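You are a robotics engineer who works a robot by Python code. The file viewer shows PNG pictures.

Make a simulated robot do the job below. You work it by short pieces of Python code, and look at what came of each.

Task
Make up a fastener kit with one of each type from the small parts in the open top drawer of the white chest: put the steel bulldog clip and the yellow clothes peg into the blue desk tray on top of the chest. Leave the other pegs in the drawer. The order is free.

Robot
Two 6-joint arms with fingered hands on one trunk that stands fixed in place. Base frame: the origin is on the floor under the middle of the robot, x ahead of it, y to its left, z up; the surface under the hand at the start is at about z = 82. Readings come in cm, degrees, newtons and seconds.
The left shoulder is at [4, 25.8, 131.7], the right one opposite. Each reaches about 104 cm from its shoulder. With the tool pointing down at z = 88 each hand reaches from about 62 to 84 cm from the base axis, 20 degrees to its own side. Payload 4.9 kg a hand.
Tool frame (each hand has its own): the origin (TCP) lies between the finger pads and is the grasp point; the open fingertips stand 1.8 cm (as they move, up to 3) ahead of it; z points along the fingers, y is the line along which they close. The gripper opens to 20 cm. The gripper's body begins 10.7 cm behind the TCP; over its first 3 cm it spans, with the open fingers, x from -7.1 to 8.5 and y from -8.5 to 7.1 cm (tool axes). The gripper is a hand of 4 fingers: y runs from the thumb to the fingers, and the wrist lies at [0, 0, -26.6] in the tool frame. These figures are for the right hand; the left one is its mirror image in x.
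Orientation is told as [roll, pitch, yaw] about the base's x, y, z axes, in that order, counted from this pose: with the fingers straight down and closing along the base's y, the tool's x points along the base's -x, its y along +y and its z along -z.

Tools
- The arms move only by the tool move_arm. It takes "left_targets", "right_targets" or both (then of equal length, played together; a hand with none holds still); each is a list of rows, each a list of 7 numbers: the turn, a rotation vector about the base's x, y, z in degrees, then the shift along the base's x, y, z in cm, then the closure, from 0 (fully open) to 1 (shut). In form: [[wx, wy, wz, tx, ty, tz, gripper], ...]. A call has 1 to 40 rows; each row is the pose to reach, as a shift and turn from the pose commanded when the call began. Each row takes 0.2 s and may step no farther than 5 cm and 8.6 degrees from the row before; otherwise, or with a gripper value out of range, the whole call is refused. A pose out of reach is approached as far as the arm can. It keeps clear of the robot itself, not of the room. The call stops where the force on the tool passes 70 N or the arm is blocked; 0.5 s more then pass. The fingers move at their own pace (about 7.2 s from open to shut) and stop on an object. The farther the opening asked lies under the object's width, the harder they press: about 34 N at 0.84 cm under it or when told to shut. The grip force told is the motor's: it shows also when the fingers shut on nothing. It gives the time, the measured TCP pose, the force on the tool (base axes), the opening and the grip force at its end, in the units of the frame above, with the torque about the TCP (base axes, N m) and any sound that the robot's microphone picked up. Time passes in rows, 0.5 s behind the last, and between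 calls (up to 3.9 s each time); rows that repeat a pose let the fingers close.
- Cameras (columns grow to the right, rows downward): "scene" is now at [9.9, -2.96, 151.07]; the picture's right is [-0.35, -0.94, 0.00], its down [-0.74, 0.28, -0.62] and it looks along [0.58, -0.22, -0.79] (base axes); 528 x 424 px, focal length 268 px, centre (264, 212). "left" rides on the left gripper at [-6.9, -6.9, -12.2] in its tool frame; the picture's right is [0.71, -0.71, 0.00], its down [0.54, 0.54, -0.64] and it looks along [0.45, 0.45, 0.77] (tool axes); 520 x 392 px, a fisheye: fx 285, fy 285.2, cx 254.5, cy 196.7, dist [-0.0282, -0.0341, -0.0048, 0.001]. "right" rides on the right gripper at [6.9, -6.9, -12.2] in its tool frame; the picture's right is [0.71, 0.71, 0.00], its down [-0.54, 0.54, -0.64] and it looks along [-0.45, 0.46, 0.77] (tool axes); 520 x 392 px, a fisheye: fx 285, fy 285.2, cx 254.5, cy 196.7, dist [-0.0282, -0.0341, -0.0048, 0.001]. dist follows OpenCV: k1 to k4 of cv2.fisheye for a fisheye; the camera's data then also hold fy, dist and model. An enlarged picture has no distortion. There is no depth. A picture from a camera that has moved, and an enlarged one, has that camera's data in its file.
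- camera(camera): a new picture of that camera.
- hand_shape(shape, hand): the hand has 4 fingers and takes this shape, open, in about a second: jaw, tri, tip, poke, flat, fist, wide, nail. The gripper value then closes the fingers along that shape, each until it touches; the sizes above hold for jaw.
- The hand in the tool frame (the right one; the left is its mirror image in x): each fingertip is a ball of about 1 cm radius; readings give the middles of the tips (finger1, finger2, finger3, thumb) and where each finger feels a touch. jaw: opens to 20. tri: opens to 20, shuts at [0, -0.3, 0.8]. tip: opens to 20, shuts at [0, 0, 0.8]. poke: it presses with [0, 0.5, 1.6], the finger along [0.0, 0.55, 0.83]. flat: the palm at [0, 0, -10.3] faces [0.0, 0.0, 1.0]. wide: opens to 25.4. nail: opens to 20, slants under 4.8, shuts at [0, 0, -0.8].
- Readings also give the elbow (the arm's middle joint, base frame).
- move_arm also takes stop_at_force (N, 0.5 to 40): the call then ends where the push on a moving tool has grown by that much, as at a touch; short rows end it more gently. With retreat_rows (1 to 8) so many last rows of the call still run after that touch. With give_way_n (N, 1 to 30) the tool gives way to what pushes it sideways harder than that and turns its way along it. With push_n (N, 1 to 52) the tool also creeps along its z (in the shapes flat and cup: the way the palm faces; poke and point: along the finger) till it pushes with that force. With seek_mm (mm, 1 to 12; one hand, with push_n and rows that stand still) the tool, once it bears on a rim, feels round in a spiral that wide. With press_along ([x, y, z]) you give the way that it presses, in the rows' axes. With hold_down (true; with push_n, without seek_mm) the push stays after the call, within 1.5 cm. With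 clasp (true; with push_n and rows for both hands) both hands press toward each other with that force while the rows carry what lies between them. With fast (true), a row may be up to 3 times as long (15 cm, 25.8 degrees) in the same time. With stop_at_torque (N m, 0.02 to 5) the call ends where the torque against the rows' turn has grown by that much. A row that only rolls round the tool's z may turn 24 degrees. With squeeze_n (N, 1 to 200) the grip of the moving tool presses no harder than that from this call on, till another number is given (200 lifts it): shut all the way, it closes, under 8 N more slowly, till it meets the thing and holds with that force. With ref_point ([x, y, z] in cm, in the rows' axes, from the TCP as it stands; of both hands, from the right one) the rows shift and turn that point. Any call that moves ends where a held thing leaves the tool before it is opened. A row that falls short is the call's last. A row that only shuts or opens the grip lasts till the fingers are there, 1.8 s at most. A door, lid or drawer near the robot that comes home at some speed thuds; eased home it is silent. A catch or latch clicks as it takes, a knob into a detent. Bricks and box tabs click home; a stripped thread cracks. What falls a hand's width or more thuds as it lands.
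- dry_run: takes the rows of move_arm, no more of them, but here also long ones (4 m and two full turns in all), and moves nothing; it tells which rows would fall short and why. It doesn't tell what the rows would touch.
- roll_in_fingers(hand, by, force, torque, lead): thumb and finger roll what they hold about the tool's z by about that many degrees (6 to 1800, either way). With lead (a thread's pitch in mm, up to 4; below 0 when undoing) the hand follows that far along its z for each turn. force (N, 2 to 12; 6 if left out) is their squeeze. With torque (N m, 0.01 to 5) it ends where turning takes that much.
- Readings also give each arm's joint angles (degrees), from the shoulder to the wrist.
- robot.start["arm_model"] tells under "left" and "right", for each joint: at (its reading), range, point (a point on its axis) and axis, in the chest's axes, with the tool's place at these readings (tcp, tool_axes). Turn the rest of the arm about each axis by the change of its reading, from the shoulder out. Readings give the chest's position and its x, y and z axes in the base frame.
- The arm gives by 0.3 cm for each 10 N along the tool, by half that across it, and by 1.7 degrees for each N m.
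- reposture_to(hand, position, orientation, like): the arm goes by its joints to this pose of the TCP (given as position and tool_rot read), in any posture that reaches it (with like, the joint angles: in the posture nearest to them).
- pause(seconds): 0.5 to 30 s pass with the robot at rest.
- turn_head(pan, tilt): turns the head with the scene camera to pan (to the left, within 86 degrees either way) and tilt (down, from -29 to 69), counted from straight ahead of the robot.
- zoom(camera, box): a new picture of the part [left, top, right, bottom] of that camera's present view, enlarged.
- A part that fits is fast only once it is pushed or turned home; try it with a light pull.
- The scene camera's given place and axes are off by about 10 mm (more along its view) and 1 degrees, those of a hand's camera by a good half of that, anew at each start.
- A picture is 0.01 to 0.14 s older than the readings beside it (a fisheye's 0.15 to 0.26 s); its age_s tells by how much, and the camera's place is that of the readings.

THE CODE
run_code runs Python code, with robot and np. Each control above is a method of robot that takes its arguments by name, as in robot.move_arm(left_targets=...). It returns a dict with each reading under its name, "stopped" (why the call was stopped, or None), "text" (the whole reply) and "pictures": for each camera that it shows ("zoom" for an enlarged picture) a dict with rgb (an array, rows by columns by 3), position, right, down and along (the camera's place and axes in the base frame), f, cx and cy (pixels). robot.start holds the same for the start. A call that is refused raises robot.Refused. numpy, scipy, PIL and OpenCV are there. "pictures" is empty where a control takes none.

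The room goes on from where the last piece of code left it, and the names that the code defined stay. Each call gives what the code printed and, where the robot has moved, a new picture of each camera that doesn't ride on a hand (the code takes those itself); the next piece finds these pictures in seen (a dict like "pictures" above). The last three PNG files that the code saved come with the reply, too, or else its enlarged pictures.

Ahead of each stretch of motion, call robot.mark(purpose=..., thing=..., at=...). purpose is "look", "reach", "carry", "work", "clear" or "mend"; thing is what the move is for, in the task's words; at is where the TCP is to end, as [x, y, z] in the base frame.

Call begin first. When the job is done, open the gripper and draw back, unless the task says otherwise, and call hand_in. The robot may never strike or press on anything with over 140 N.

Request:
begin()

```text
The code runs in /workdir/runs/start0.
clock: 0.0
left_position: [73.74, 1.78, 104.08]
left_tool_rot: [0.1, 0.0, -23.6]
left_ft_force: [-0.8, 1.1, 0.6]
left_torque: [0.03, -0.01, 0.01]
left_finger_gap: 19.98
left_gripper_force: 0.1
left_shape: jaw
left_fingertips: [[-11.05, -0.1, 0.8], [0.02, 11.02, 0.77], [11.01, -0.03, 0.83], [-0.01, -11.07, 0.85]]
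left_joint angles: [64.4, -20.8, 0.0, 45.2, 47.4, -143.9, 138.8]
left_elbow: [36.92, 12.4, 119.63]
right_position: [48.65, -55.21, 106.19]
right_tool_rot: [0.0, 0.1, -23.7]
right_ft_force: [0.2, 0.3, 0.7]
right_torque: [-0.02, 0.01, 0.02]
right_finger_gap: 19.96
right_gripper_force: 0.2
right_shape: jaw
right_fingertips: [[10.86, -0.01, 0.8], [0.02, 10.9, 0.83], [-10.85, 0.01, 0.78], [-0.07, -10.97, 0.78]]
right_joint angles: [-15.1, 113.1, 0.0, 102.1, -94.5, 83.5, 101.4]
right_elbow: [11.07, -60.02, 145.16]
chest position: [-0.03, 0.01, 131.62]
chest axes: [[1.0, 0.0, 0.0], [0.0, 1.0, 0.0], [0.0, 0.0, 1.0]]
head pan, tilt: [-20.5, 52.0]
at 0 s; pictures: scene
```

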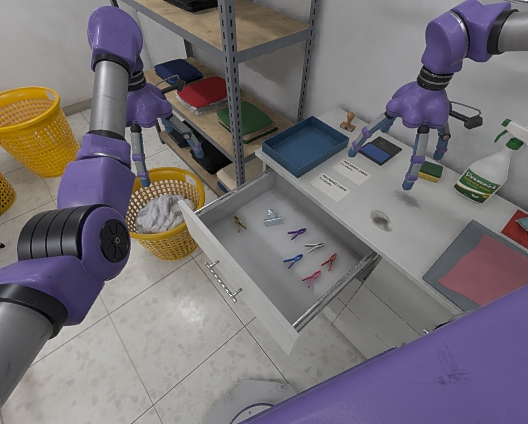

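```python
from PIL import Image
import json
print({k:v for k,v in robot.start.items() if k not in('pictures','text')})
s=robot.start['pictures']['scene']
print({k:v for k,v in s.items() if k!='rgb'})
z1=robot.zoom(camera='scene',box=[200,170,380,315])
z2=robot.zoom(camera='scene',box=[220,190,300,254])
z3=robot.zoom(camera='scene',box=[245,100,385,212])
for n,z in (('z1',z1),('z2',z2),('z3',z3)):
    p=z['pictures']['zoom']; print({k:v for k,v in p.items() if k!='rgb'},p['rgb'].shape)
    Image.fromarray(p['rgb']).save(n+'.png')
```

```text
{'stopped': None, 'clock': 0.0, 'left_position': [73.74, 1.78, 104.08], 'left_tool_rot': [0.1, 0.0, -23.6], 'left_ft_force': [-0.8, 1.1, 0.6], 'left_torque': [0.03, -0.01, 0.01], 'left_finger_gap': 19.98, 'left_gripper_force': 0.1, 'left_shape': 'jaw', 'left_fingertips': [[-11.05, -0.1, 0.8], [0.02, 11.02, 0.77], [11.01, -0.03, 0.83], [-0.01, -11.07, 0.85]], 'left_joint angles': [64.4, -20.8, 0.0, 45.2, 47.4, -143.9, 138.8], 'left_elbow': [36.92, 12.4, 119.63], 'right_position': [48.65, -55.21, 106.19], 'right_tool_rot': [0.0, 0.1, -23.7], 'right_ft_force': [0.2, 0.3, 0.7], 'right_torque': [-0.02, 0.01, 0.02], 'right_finger_gap': 19.96, 'right_gripper_force': 0.2, 'right_shape': 'jaw', 'right_fingertips': [[10.86, -0.01, 0.8], [0.02, 10.9, 0.83], [-10.85, 0.01, 0.78], [-0.07, -10.97, 0.78]], 'right_joint angles': [-15.1, 113.1, 0.0, 102.1, -94.5, 83.5, 101.4], 'right_elbow': [11.07, -60.02, 145.16], 'chest position': [-0.03, 0.01, 131.62], 'chest axes': [[1.0, 0.0, 0.0], [0.0, 1.0, 0.0], [0.0, 0.0, 1.0]], 'head pan, tilt': [-20.5, 52.0], 'arm_model': {'left': {'at': [64.41, -20.76, 0.0, 45.24, 47.44, -143.93, 138.76], 'range': [[-66.0, 170.0], [-23.0, 147.0], [0.0, 0.0], [2.0, 144.0], [-164.0, 164.0], [-164.0, 164.0], [-172.0, 172.0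]], 'point': [[4.0, 18.16, 0.0], [4.0, 25.81, 0.0], [13.44, 21.84, -4.52], [36.89, 12.58, -12.12], [49.32, 8.58, -10.6], [73.68, 1.83, -0.97], [73.68, 1.83, -6.47]], 'axis': [[0.0, -1.0, 0.0], [0.4319, 0.0, 0.9019], [0.0, 0.0, 0.0], [-0.3197, -0.9351, 0.1531], [-0.9006, 0.2496, -0.356], [-0.8256, -0.2623, 0.4996], [-0.0003, -0.0011, 1.0]], 'slides': [False, False, False, False, False, False, False], 'tcp': [73.69, 1.86, -27.55], 'tool_axes': [[-0.916, 0.4011, 0.0001], [0.4011, 0.916, 0.0011], [0.0003, 0.0011, -1.0]]}, 'right': {'at': [-15.11, 113.12, 0.0, 102.14, -94.49, 83.55, 101.42], 'range': [[-66.0, 170.0], [-23.0, 147.0], [0.0, 0.0], [2.0, 144.0], [-164.0, 164.0], [-164.0, 164.0], [-172.0, 172.0]], 'point': [[4.0, -18.17, 0.0], [4.0, -25.81, 0.0], [5.15, -36.11, 4.24], [10.98, -60.13, 13.29], [23.72, -60.61, 10.07], [48.67, -55.38, 1.02], [48.67, -55.38, -4.48]], 'axis': [[0.0, -1.0, 0.0], [-0.9654, 0.0, 0.2606], [0.0, 0.0, 0.0], [0.2397, 0.3927, 0.8879], [0.9223, 0.1934, -0.3345], [0.1834, 0.8463, -0.5001], [-0.0001, 0.0001, -1.0]], 'slides': [False, False, False, False, False, False, False], 'tcp': [48.67, -55.38, -25.55], 'tool_axes': [[-0.916, 0.4012, 0.0001], [0.4012, 0.916, 0.0], [-0.0001, 0.0001, -1.0]]}}}
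{'position': array([  9.9 ,  -2.96, 151.07]), 'right': array([-0.3504, -0.9366,  0.    ]), 'down': array([-0.7376,  0.2759, -0.6163]), 'along': array([ 0.5772, -0.2159, -0.7875]), 'f': 267.8, 'cx': 264.0, 'cy': 212.0, 'age_s': 0.026}
{'position': array([  9.9 ,  -2.96, 151.07]), 'right': array([-0.3504, -0.9366,  0.    ]), 'down': array([-0.7376,  0.2759, -0.6163]), 'along': array([ 0.5772, -0.2159, -0.7875]), 'f': 783.2, 'cx': 188.0, 'cy': 122.8, 'age_s': 0.026} (424, 528, 3)
{'position': array([  9.9 ,  -2.96, 151.07]), 'right': array([-0.3504, -0.9366,  0.    ]), 'down': array([-0.7376,  0.2759, -0.6163]), 'along': array([ 0.5772, -0.2159, -0.7875]), 'f': 1767.7, 'cx': 290.4, 'cy': 146.0, 'age_s': 0.026} (424, 528, 3)
{'position': array([  9.9 ,  -2.96, 151.07]), 'right': array([-0.3504, -0.9366,  0.    ]), 'down': array([-0.7376,  0.2759, -0.6163]), 'along': array([ 0.5772, -0.2159, -0.7875]), 'f': 1010.1, 'cx': 71.7, 'cy': 423.2, 'age_s': 0.026} (424, 528, 3)
at 0 s; pictures: z1.png, z2.png, z3.png
```

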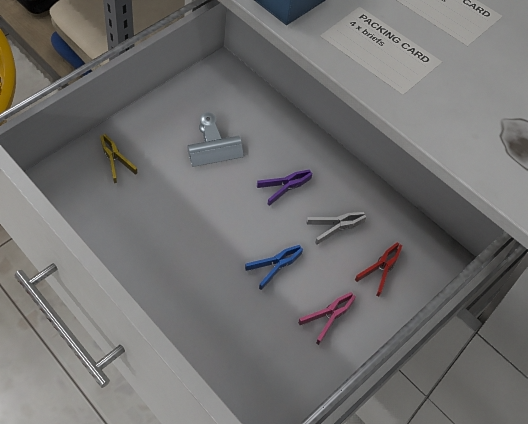

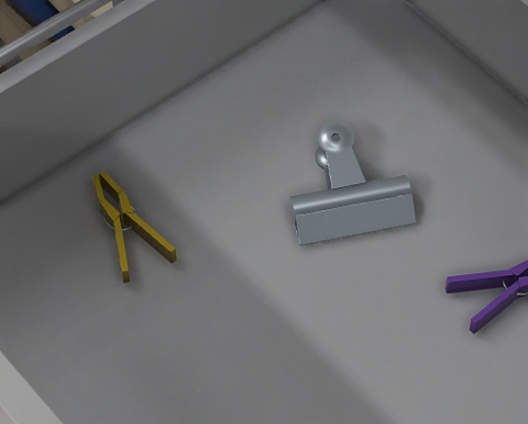

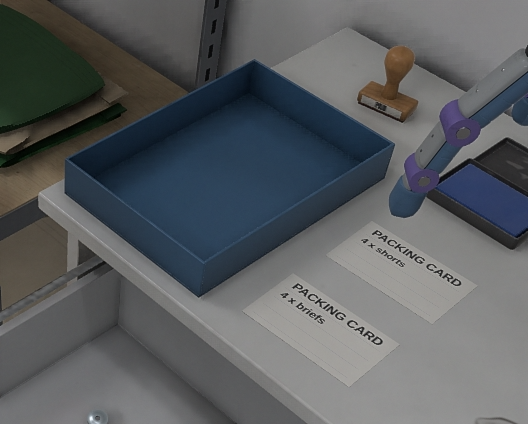

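```python
L0=robot.camera(camera='left')['pictures']['left']
R0=robot.camera(camera='right')['pictures']['right']
for n,p in (('L0',L0),('R0',R0)):
    print({k:v for k,v in p.items() if k!='rgb'})
    Image.fromarray(p['rgb']).resize((1040,784),Image.LANCZOS).save(n+'.png')
Image.fromarray(s['rgb']).resize((1056,848),Image.LANCZOS).save('S0.png')
```

```text
{'position': array([ 77.46,  -7.29, 116.32]), 'right': array([-0.9311, -0.3647, -0.0028]), 'down': array([-0.2808,  0.7118,  0.6437]), 'along': array([-0.2328,  0.6001, -0.7652]), 'f': 285.0, 'cx': 254.5, 'cy': 196.7, 'fy': 285.2, 'dist': array([-0.0282, -0.0341, -0.0048,  0.001 ]), 'model': 'fisheye', 'age_s': 0.188}
{'position': array([ 39.61, -58.9 , 118.25]), 'right': array([-0.3632,  0.9318,  0.0016]), 'down': array([0.7142, 0.2772, 0.6427]), 'along': array([ 0.5985,  0.2345, -0.766 ]), 'f': 285.0, 'cx': 254.5, 'cy': 196.7, 'fy': 285.2, 'dist': array([-0.0282, -0.0341, -0.0048,  0.001 ]), 'model': 'fisheye', 'age_s': 0.202}
at 0 s; pictures: L0.png, R0.png, S0.png
```

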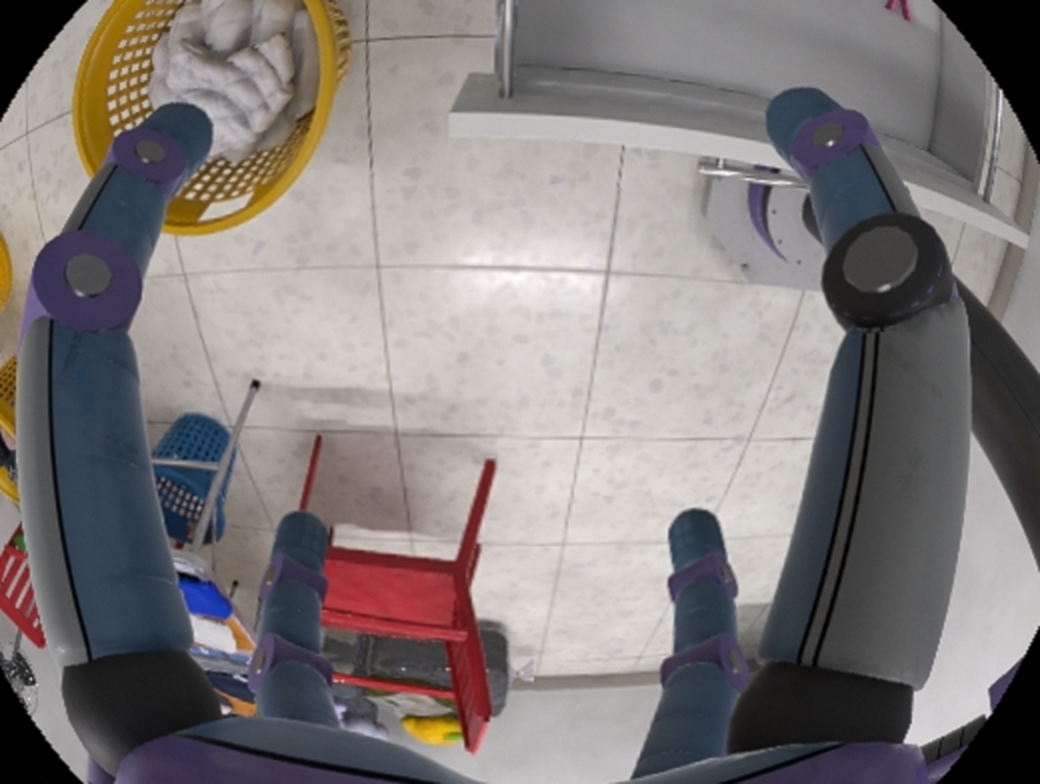

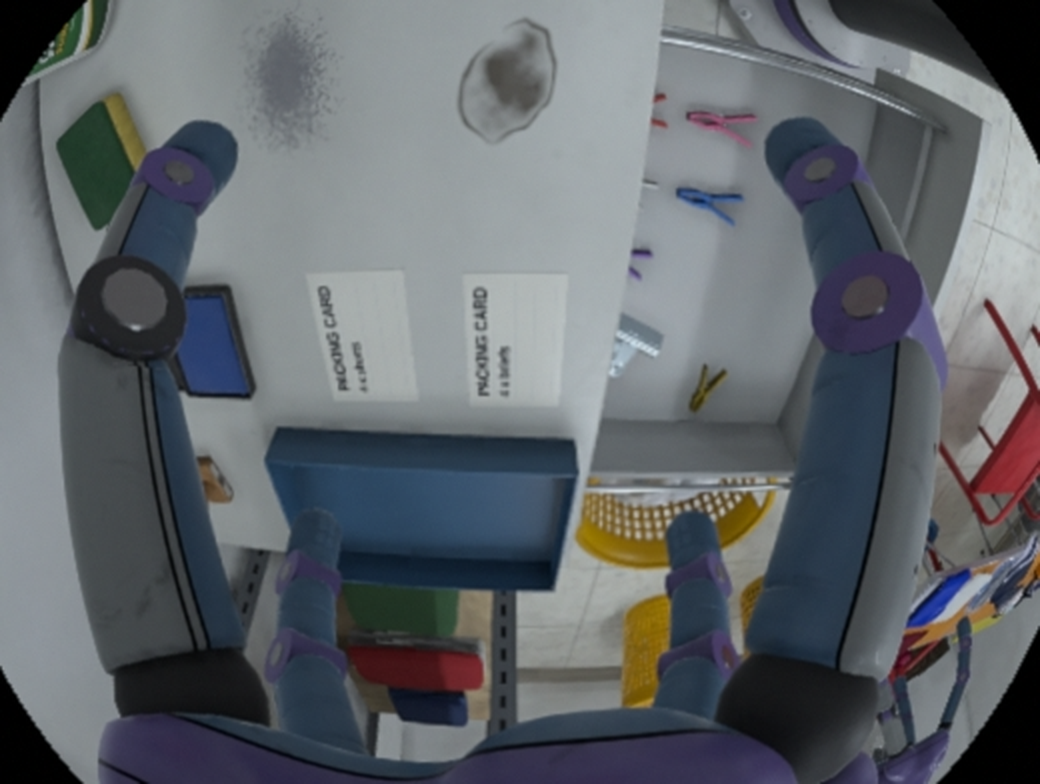

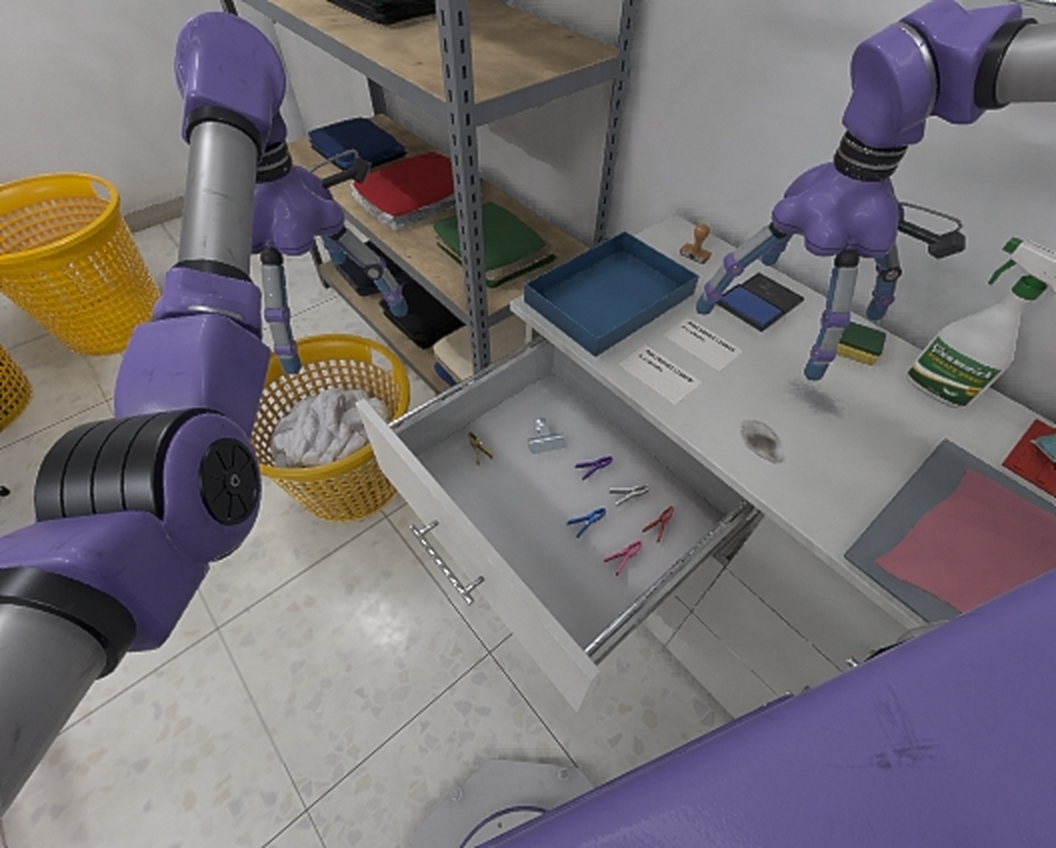

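```python
import cv2
from scipy.spatial.transform import Rotation as Rot
def ray(p,u,v):
    if p.get('model')=='fisheye':
        K=np.array([[p['f'],0,p['cx']],[0,p['fy'],p['cy']],[0,0,1.]])
        x,y=cv2.fisheye.undistortPoints(np.array([[[u,v]]],float),K,np.array(p['dist'],float))[0,0]
    else:
        x=(u-p['cx'])/p['f'];y=(v-p['cy'])/p.get('fy',p['f'])
    d=x*np.array(p['right'])+y*np.array(p['down'])+np.array(p['along'])
    return np.array(p['position'],float),d/np.linalg.norm(d)
def onz(p,u,v,z):
    o,d=ray(p,u,v);return o+d*(z-o[2])/d[2]
def proj(p,X):
    r=np.array(X,float)-p['position'];c=np.array([r@p['right'],r@p['down'],r@p['along']])
    if p.get('model')=='fisheye':
        rr=np.hypot(c[0],c[1]);th=np.arctan2(rr,c[2]);k=p['dist']
        td=th*(1+k[0]*th**2+k[1]*th**4+k[2]*th**6+k[3]*th**8)
        return np.array([p['cx']+p['f']*td*c[0]/rr,p['cy']+p['fy']*td*c[1]/rr])
    return np.array([p['cx']+p['f']*c[0]/c[2],p['cy']+p['f']*c[1]/c[2]])
def tri(*obs):
    A=np.zeros((3,3));b=np.zeros(3);rs=[]
    for p,u,v in obs:
        o,d=ray(p,u,v);M=np.eye(3)-np.outer(d,d);A+=M;b+=M@o;rs.append((o,M))
    X=np.linalg.solve(A,b)
    return X.round(2),[round(float(np.linalg.norm(M@(X-o))),2) for o,M in rs]
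def zoom(cam,box,name,scale=2):
    p=robot.zoom(camera=cam,box=box)['pictures']['zoom']
    h,w=p['rgb'].shape[:2]
    Image.fromarray(p['rgb']).resize((w*scale,h*scale),Image.LANCZOS).save(name+'.png')
    print(name,w,h,{k:v for k,v in p.items() if k!='rgb'})
    return p
Z1,Z2,Z3=[z['pictures']['zoom'] for z in (z1,z2,z3)]
RZ1=zoom('right',[290,140,410,250],'RZ1')
RZ2=zoom('right',[310,30,420,140],'RZ2')
RZ3=zoom('right',[120,120,320,300],'RZ3')
```

```text
RZ1 520 520 {'position': array([ 39.61, -58.9 , 118.25]), 'right': array([-0.3632,  0.9318,  0.0016]), 'down': array([0.7142, 0.2772, 0.6427]), 'along': array([ 0.5985,  0.2345, -0.766 ]), 'f': 1035.2, 'cx': -129.7, 'cy': 267.1, 'age_s': 0.202}
RZ2 520 520 {'position': array([ 39.61, -58.9 , 118.25]), 'right': array([-0.3632,  0.9318,  0.0016]), 'down': array([0.7142, 0.2772, 0.6427]), 'along': array([ 0.5985,  0.2345, -0.766 ]), 'f': 841.8, 'cx': -168.5, 'cy': 692.2, 'age_s': 0.202}
RZ3 520 520 {'position': array([ 39.61, -58.9 , 118.25]), 'right': array([-0.3632,  0.9318,  0.0016]), 'down': array([0.7142, 0.2772, 0.6427]), 'along': array([ 0.5985,  0.2345, -0.766 ]), 'f': 654.9, 'cx': 358.2, 'cy': 221.5, 'age_s': 0.202}
at 0 s; pictures: RZ1.png, RZ2.png, RZ3.png
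```

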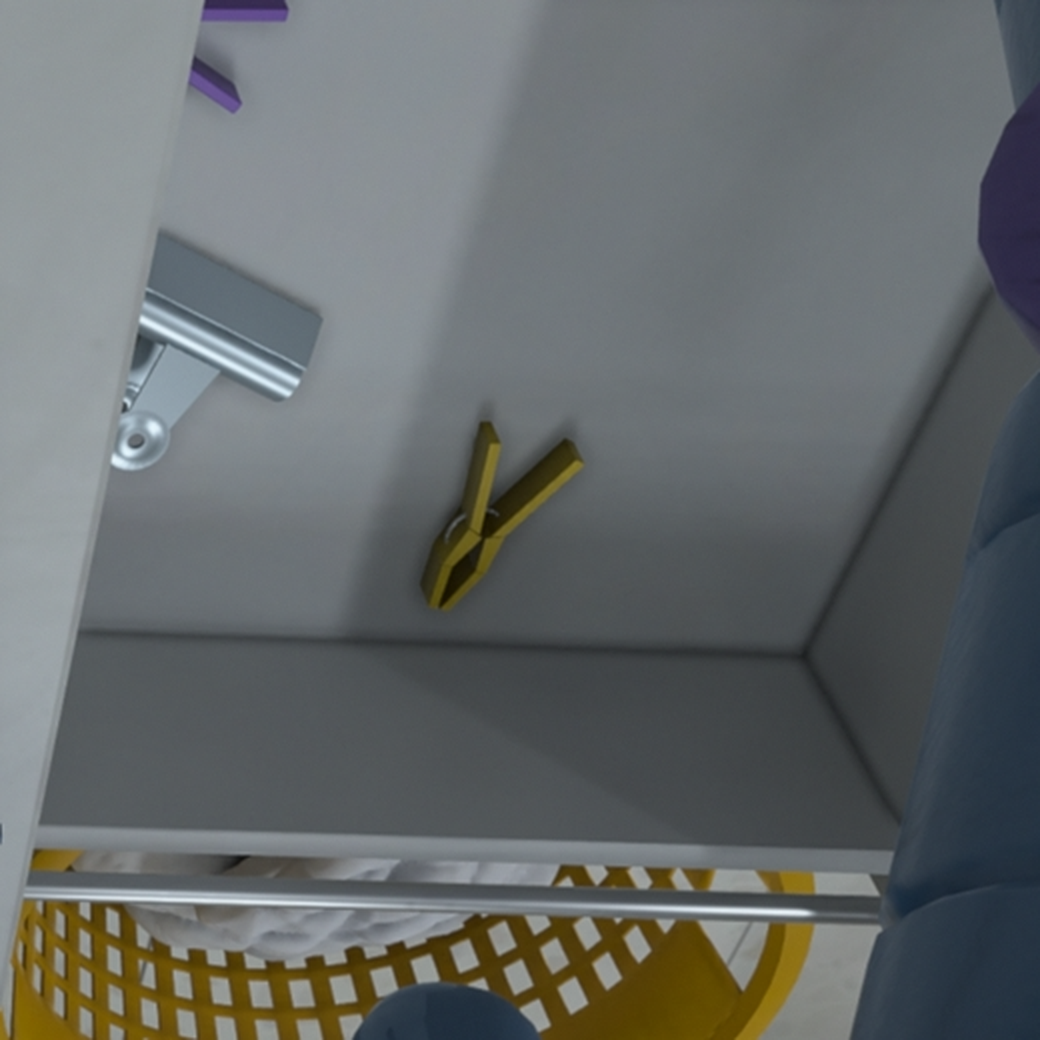

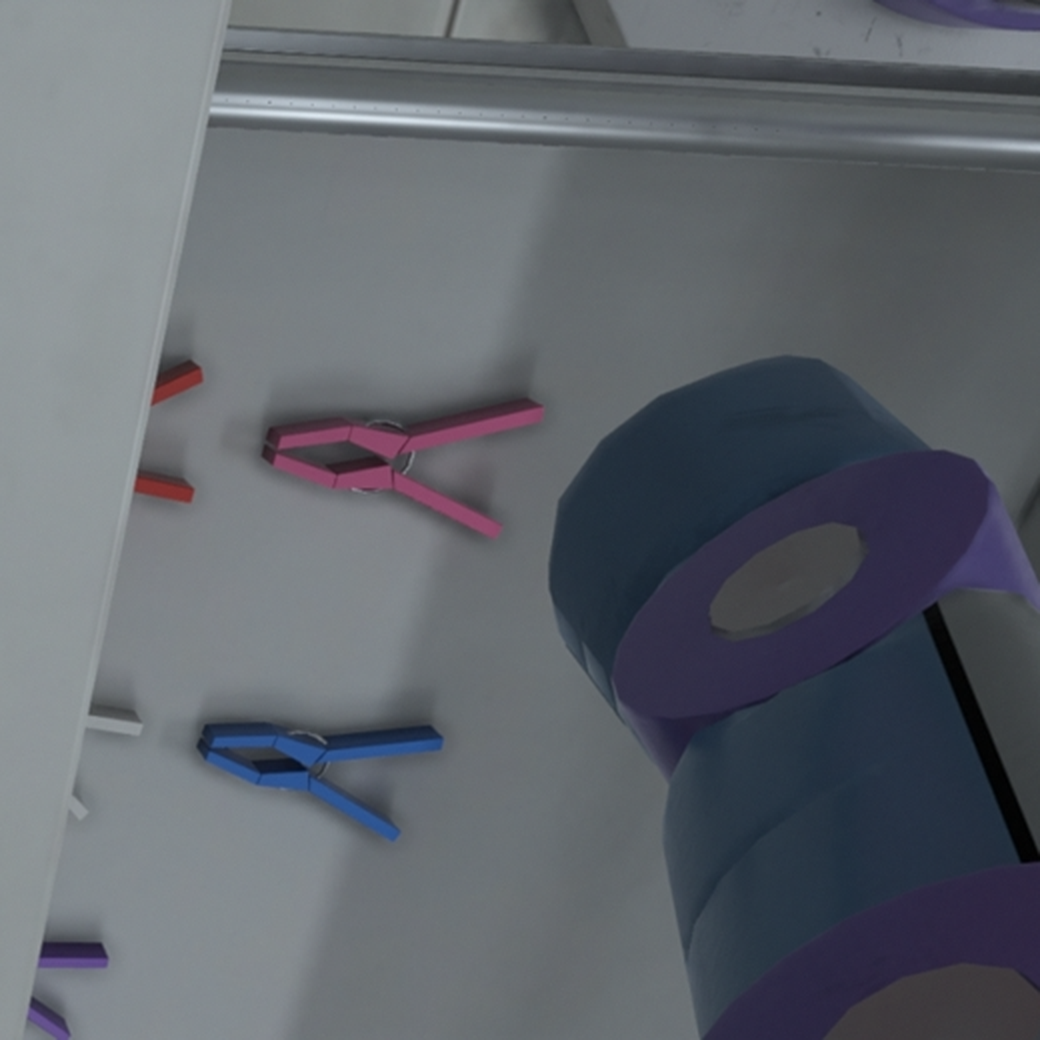

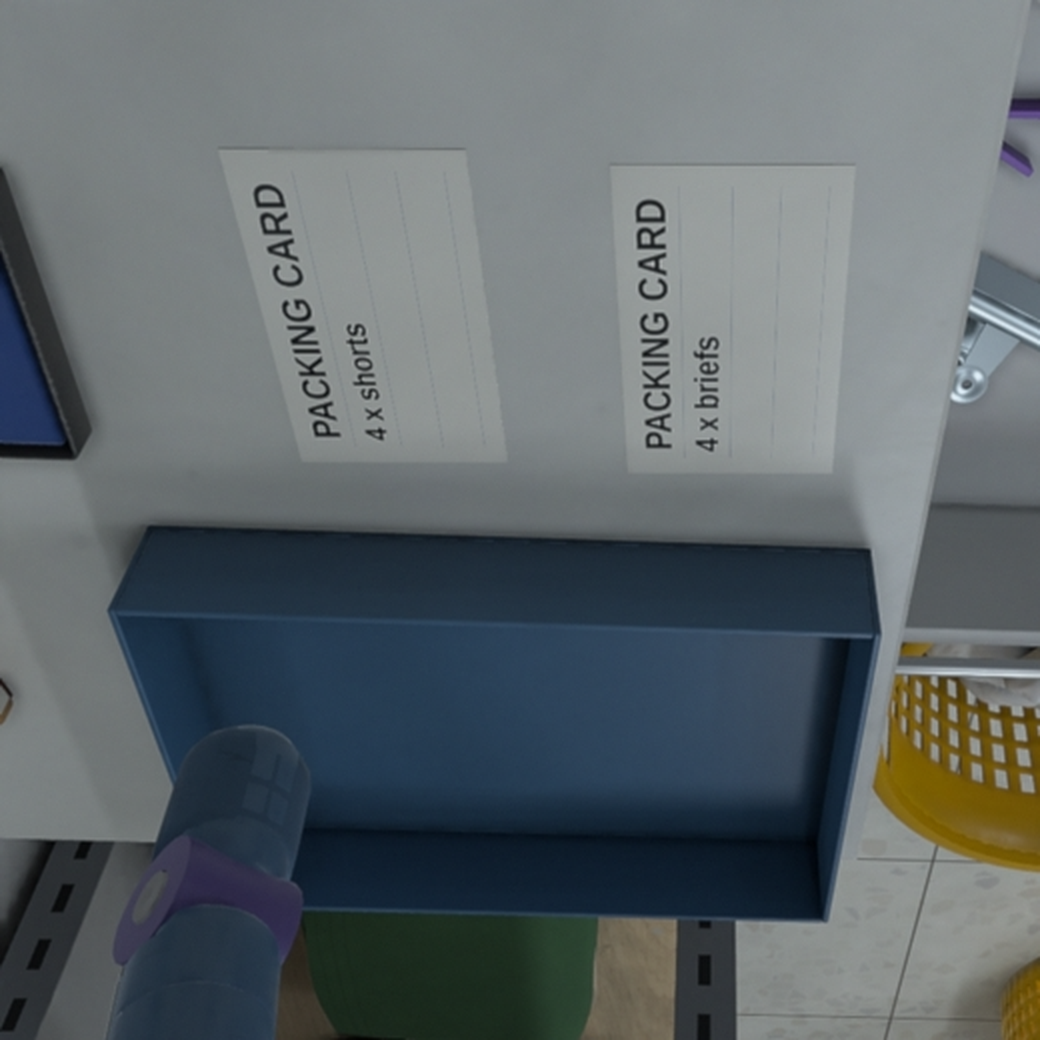

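```python
SZ1=zoom('scene',[220,190,300,254],'SZ1')
SZ2=zoom('scene',[270,220,358,291],'SZ2')
SZ3=zoom('scene',[170,140,300,244],'SZ3')
```

```text
SZ1 528 424 {'position': array([  9.9 ,  -2.96, 151.07]), 'right': array([-0.3504, -0.9366,  0.    ]), 'down': array([-0.7376,  0.2759, -0.6163]), 'along': array([ 0.5772, -0.2159, -0.7875]), 'f': 1767.7, 'cx': 290.4, 'cy': 146.0, 'age_s': 0.026}
SZ2 528 424 {'position': array([  9.9 ,  -2.96, 151.07]), 'right': array([-0.3504, -0.9366,  0.    ]), 'down': array([-0.7376,  0.2759, -0.6163]), 'along': array([ 0.5772, -0.2159, -0.7875]), 'f': 1599.5, 'cx': -34.6, 'cy': -47.8, 'age_s': 0.026}
SZ3 528 424 {'position': array([  9.9 ,  -2.96, 151.07]), 'right': array([-0.3504, -0.9366,  0.    ]), 'down': array([-0.7376,  0.2759, -0.6163]), 'along': array([ 0.5772, -0.2159, -0.7875]), 'f': 1087.8, 'cx': 381.8, 'cy': 293.2, 'age_s': 0.026}
at 0 s; pictures: SZ1.png, SZ2.png, SZ3.png
```

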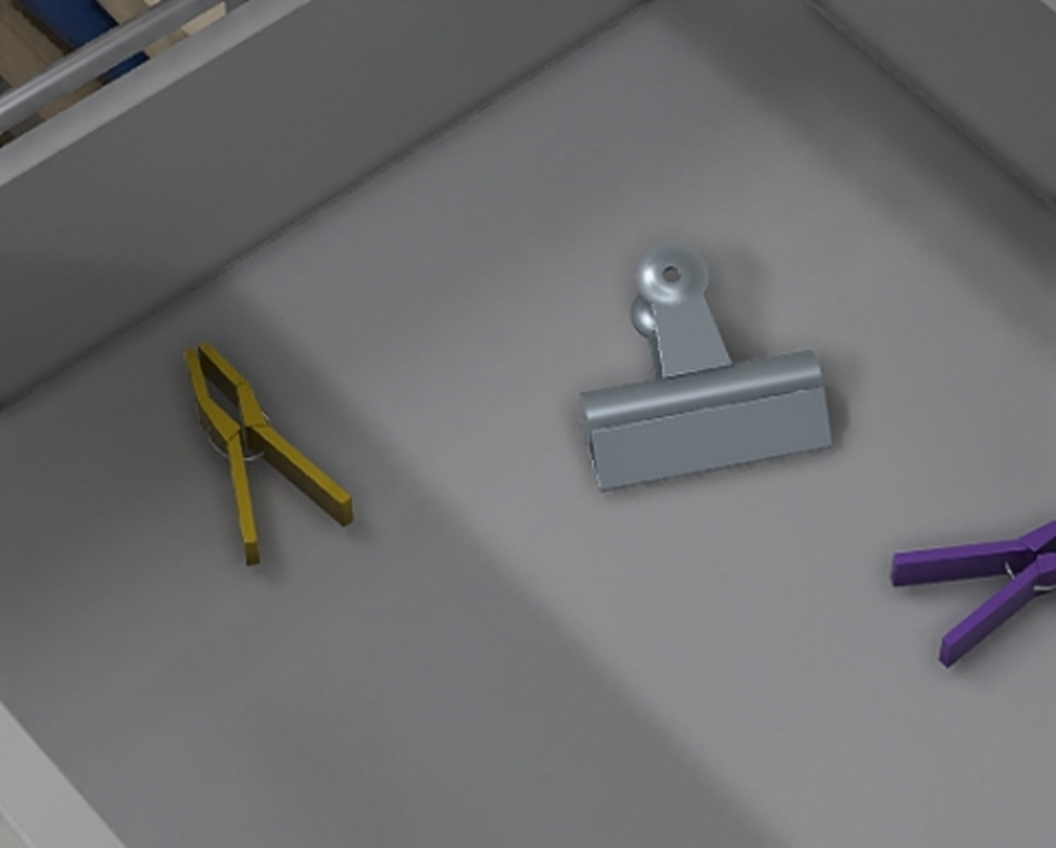

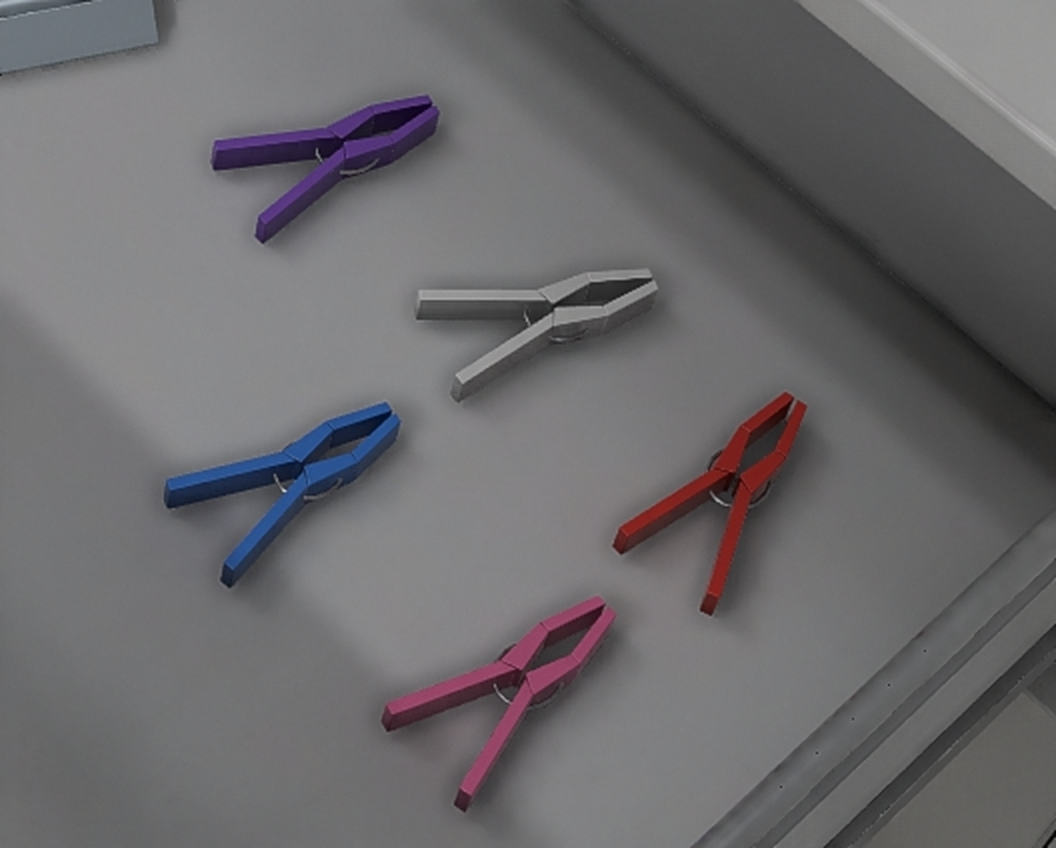

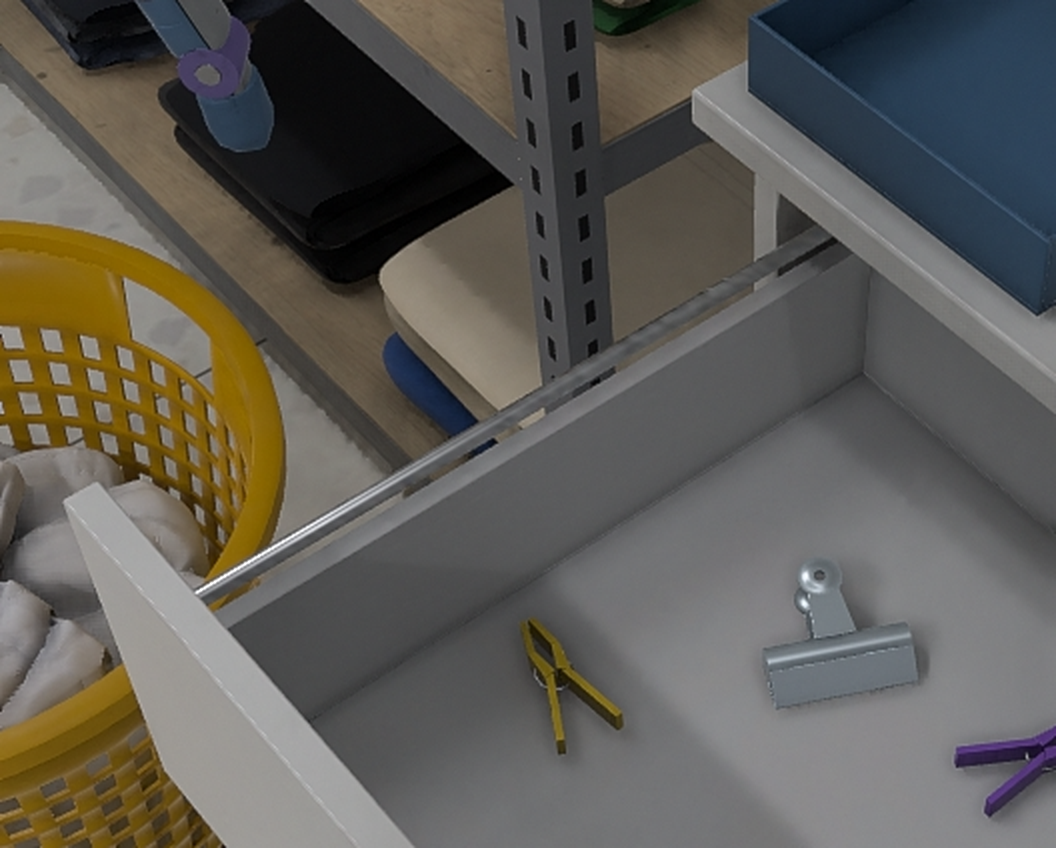

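```python
def h(p,u,v): return (p,(u-0.5)/2,(v-0.5)/2)
pts={
'peg nose top':(h(SZ1,197,348),h(RZ1,441,608)),
'peg pivot top':(h(SZ1,243,428),h(RZ1,482,538)),
'peg legA top':(h(SZ1,346,498),h(RZ1,496,443)),
'peg legB top':(h(SZ1,251,543),h(RZ1,580,461)),
'clip hole':(h(SZ1,671,273),h(RZ1,137,440)),
'clip lip L':(h(SZ1,601,490),h(RZ1,321,317)),
'pink pivot':(h(SZ2,524,675),h(RZ2,398,462)),
'pink nose':(h(SZ2,605,602),h(RZ2,275,455)),
'blue pivot':(h(SZ2,303,464),h(RZ2,313,770)),
'blue nose':(h(SZ2,392,408),h(RZ2,210,750)),
'card1 a':((Z3,294,273),h(RZ3,628,472)),
'card1 b':((Z3,399,343),h(RZ3,610,165)),
'card1 c':((Z3,349,385),h(RZ3,855,166)),
'card1 d':((Z3,244,312),h(RZ3,832,473)),
'card2 a':((Z3,372,221),h(RZ3,301,461)),
'card2 b':((Z3,477,286),h(RZ3,219,149)),
'card2 c':((Z3,433,324),h(RZ3,466,150)),
'card2 d':((Z3,327,255),h(RZ3,507,462)),
'tray top near front':((Z3,203,263),h(RZ3,877,636)),
'tray bot near front':((Z3,199,296),h(RZ3,870,549)),
'tray top near back':((Z3,395,144),h(RZ3,110,610)),
'tray top far front':((Z3,66,160),h(RZ3,828,919)),
}
for k,v in pts.items(): print(k,*tri(*v))
```

```text
peg nose top [ 78.53 -15.43  60.5 ] [0.03, 0.03]
peg pivot top [ 75.1  -15.9   60.37] [0.06, 0.06]
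peg legA top [ 71.18 -18.08  60.58] [0.01, 0.01]
peg legB top [ 70.74 -14.82  60.5 ] [0.06, 0.06]
clip hole [ 75.   -30.43  61.74] [0.09, 0.09]
clip lip L [ 69.46 -25.92  59.35] [0.03, 0.03]
pink pivot [ 42.06 -33.96  61.23] [0.03, 0.03]
pink nose [ 43.33 -37.45  61.05] [0.04, 0.04]
blue pivot [ 50.88 -30.75  61.09] [0.02, 0.02]
blue nose [ 51.68 -34.29  60.96] [0.06, 0.06]
card1 a [ 71.79 -49.97  80.4 ] [0.03, 0.03]
card1 b [ 59.69 -54.7   80.44] [0.12, 0.12]
card1 c [ 56.69 -47.47  80.7 ] [0.06, 0.06]
card1 d [ 68.68 -42.76  80.59] [0.11, 0.11]
card2 a [ 76.33 -61.82  79.88] [0.07, 0.07]
card2 b [ 64.02 -66.56  79.89] [0.14, 0.14]
card2 c [ 60.8  -59.14  80.39] [0.06, 0.06]
card2 d [ 73.02 -54.44  80.34] [0.02, 0.02]
tray top near front [ 72.25 -39.59  84.88] [0.08, 0.08]
tray bot near front [ 72.05 -39.58  80.55] [0.03, 0.03]
tray top near back [ 82.18 -66.94  84.31] [0.05, 0.05]
tray top far front [ 91.56 -32.86  84.75] [0.04, 0.04]
at 0 s; pictures: none, as the robot has not moved
```

```python
SZ4=zoom('scene',[255,203,293,233],'SZ4')
RZ4=zoom('right',[298,152,338,192],'RZ4')
SZ5=zoom('scene',[335,70,495,198],'SZ5')
```

```text
SZ4 528 424 {'position': array([  9.9 ,  -2.96, 151.07]), 'right': array([-0.3504, -0.9366,  0.    ]), 'down': array([-0.7376,  0.2759, -0.6163]), 'along': array([ 0.5772, -0.2159, -0.7875]), 'f': 3721.5, 'cx': 125.1, 'cy': 128.6, 'age_s': 0.026}
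RZ4 520 520 {'position': array([ 39.61, -58.9 , 118.25]), 'right': array([-0.3632,  0.9318,  0.0016]), 'down': array([0.7142, 0.2772, 0.6427]), 'along': array([ 0.5985,  0.2345, -0.766 ]), 'f': 1939.8, 'cx': -185.7, 'cy': 434.1, 'age_s': 0.202}
SZ5 528 424 {'position': array([  9.9 ,  -2.96, 151.07]), 'right': array([-0.3504, -0.9366,  0.    ]), 'down': array([-0.7376,  0.2759, -0.6163]), 'along': array([ 0.5772, -0.2159, -0.7875]), 'f': 883.9, 'cx': -234.3, 'cy': 469.4, 'age_s': 0.026}
at 0 s; pictures: SZ4.png, RZ4.png, SZ5.png
```

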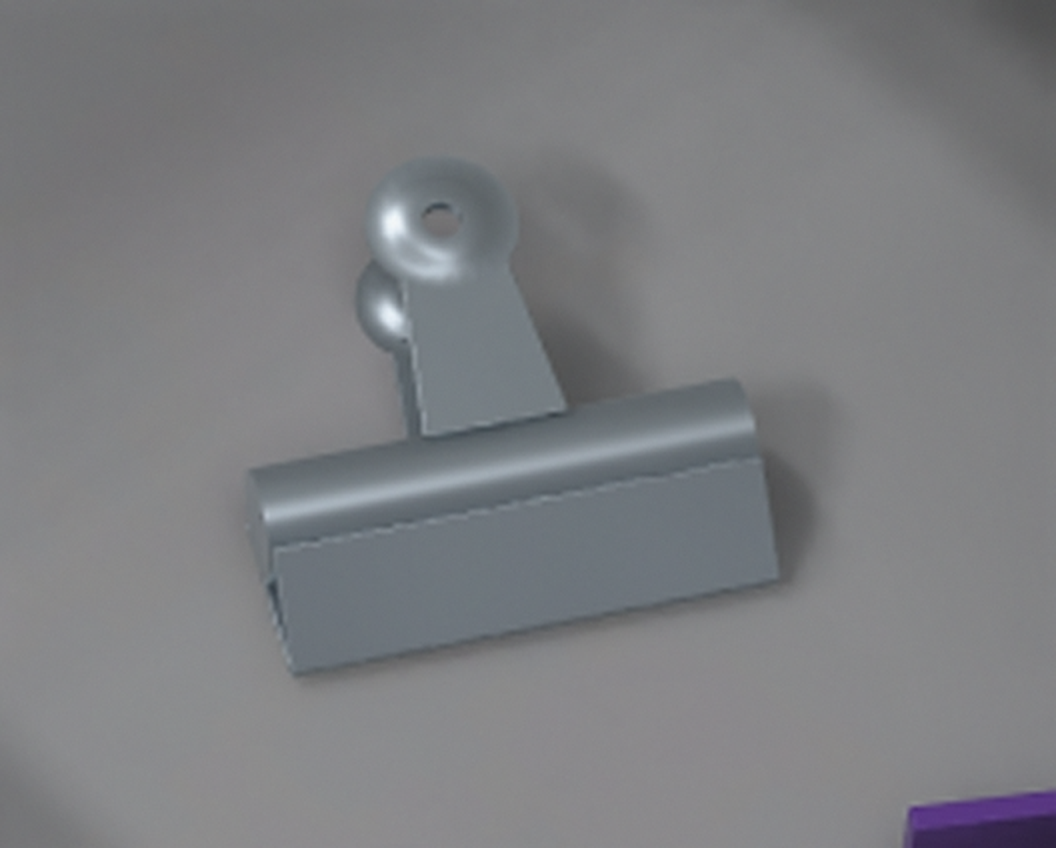

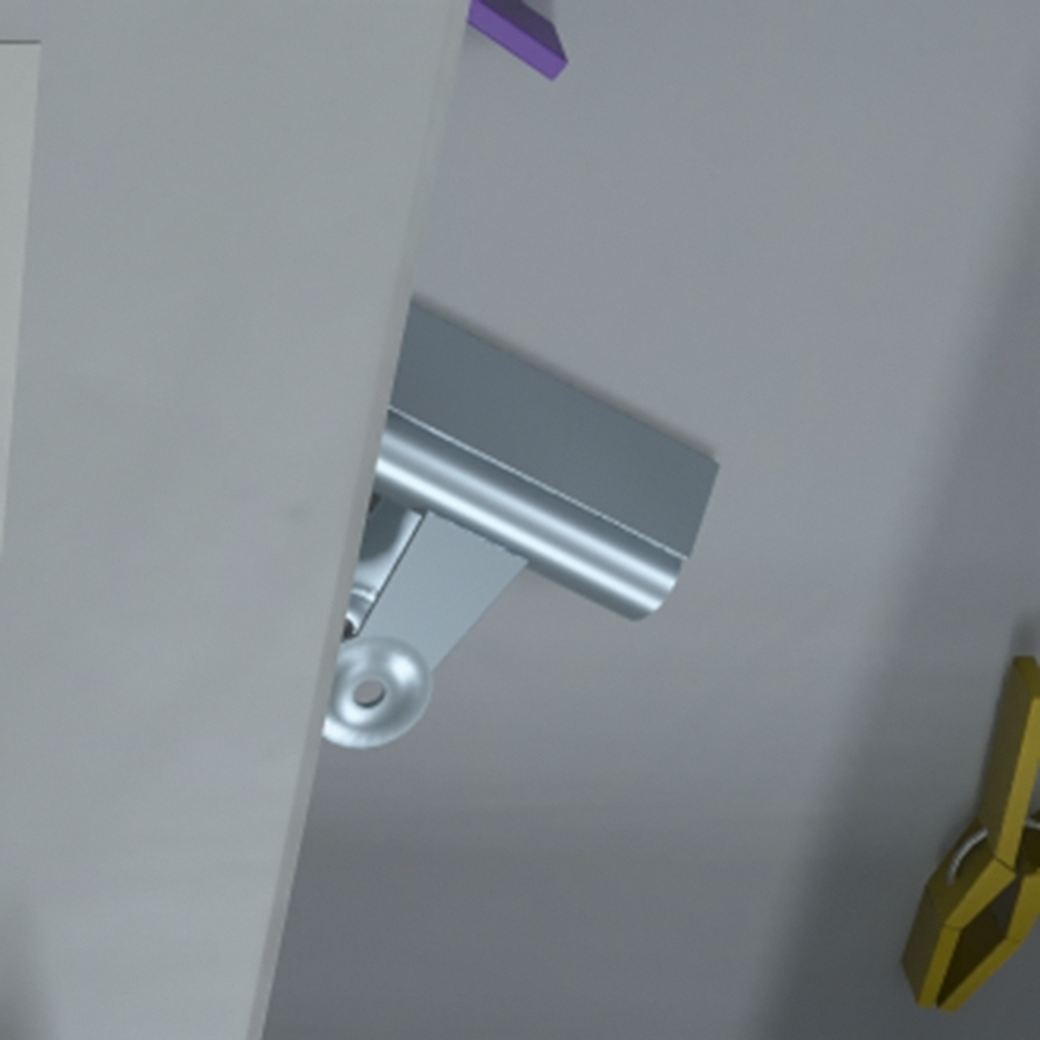

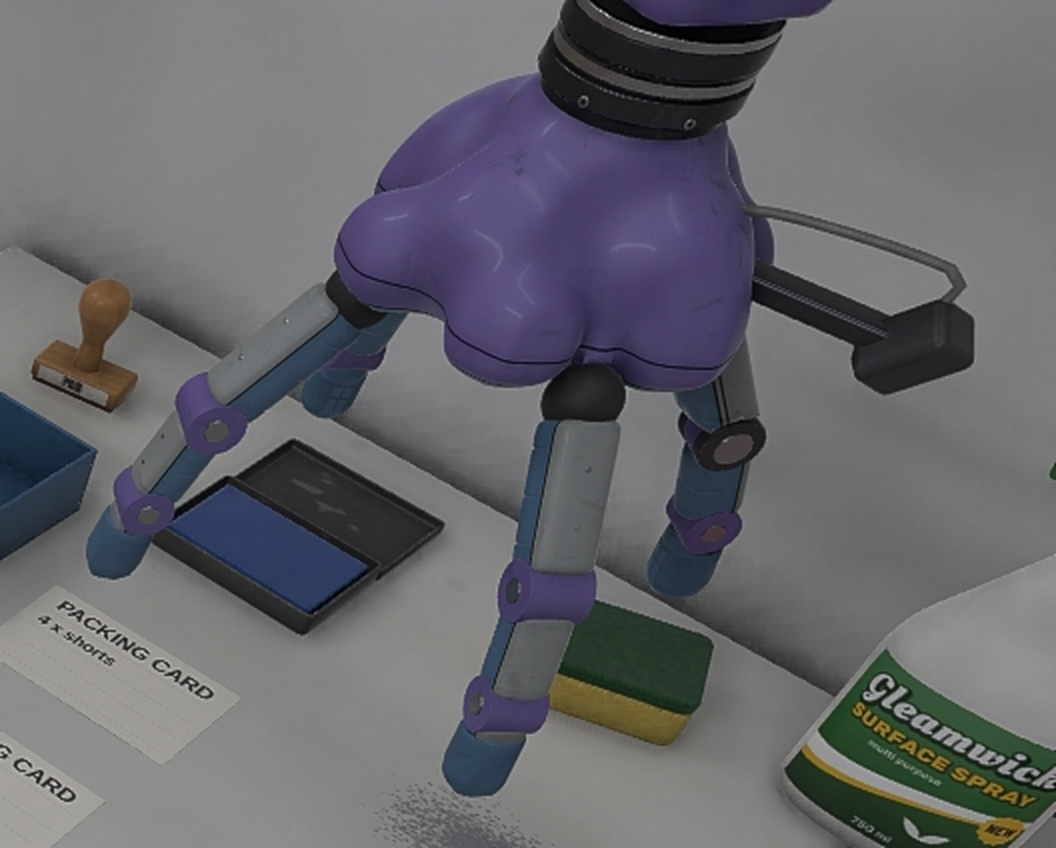

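```python
RB=np.diag([-1.,1,-1])
def Rtool(rpy): return Rot.from_euler('xyz',rpy,degrees=True).as_matrix()@RB
def tips(st,side='right'):
    R=Rtool(st[side+'_tool_rot']);return np.array(st[side+'_position'])+np.array(st[side+'_fingertips'])@R.T
st0=robot.start
from PIL import ImageDraw
def sheet(ps,name,cols=2,size=520):
    rows=(len(ps)+cols-1)//cols
    im=Image.new('RGB',(cols*size,rows*size))
    for i,p in enumerate(ps): im.paste(p if isinstance(p,Image.Image) else Image.fromarray(p['rgb']),((i%cols)*size,(i//cols)*size))
    im.save(name+'.png')
def circ(p,X,r=1.0):
    im=Image.fromarray(p['rgb']);d=ImageDraw.Draw(im)
    a=X-p['position'];a/=np.linalg.norm(a);e1=np.cross(a,[0.1,0.3,1]);e1/=np.linalg.norm(e1);e2=np.cross(a,e1)
    q=[tuple(proj(p,X+r*(np.cos(t)*e1+np.sin(t)*e2))) for t in np.linspace(0,2*np.pi,40)]
    d.line(q,fill=(255,0,0));u,v=proj(p,X);d.ellipse([u-2,v-2,u+2,v+2],fill=(255,0,0));print(round(u,1),round(v,1))
    return im
TZ=[];ims=[]
for X in tips(st0):
    u,v=proj(R0,X);p=robot.zoom(camera='right',box=[int(u-35),int(v-35),int(u+35),int(v+35)])['pictures']['zoom'];TZ.append(p);ims.append(circ(p,X))
sheet(ims,'tipsR')
TS=[];ims=[]
allt=list(tips(st0))+[tips(st0,'left')[2],tips(st0,'left')[3]]
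for X in allt:
    u,v=proj(s,X);p=robot.zoom(camera='scene',box=[int(u-30),int(v-24),int(u+30),int(v+24)])['pictures']['zoom'];TS.append(p);ims.append(circ(p,X))
sheet(ims,'tipsS',cols=3)
```

```text
197.9 320.0
241.7 245.9
289.0 243.3
326.7 323.1
272.7 213.0
269.7 216.5
265.9 220.2
264.8 213.8
264.8 214.5
266.7 212.6
at 0 s; pictures: tipsR.png, tipsS.png
```

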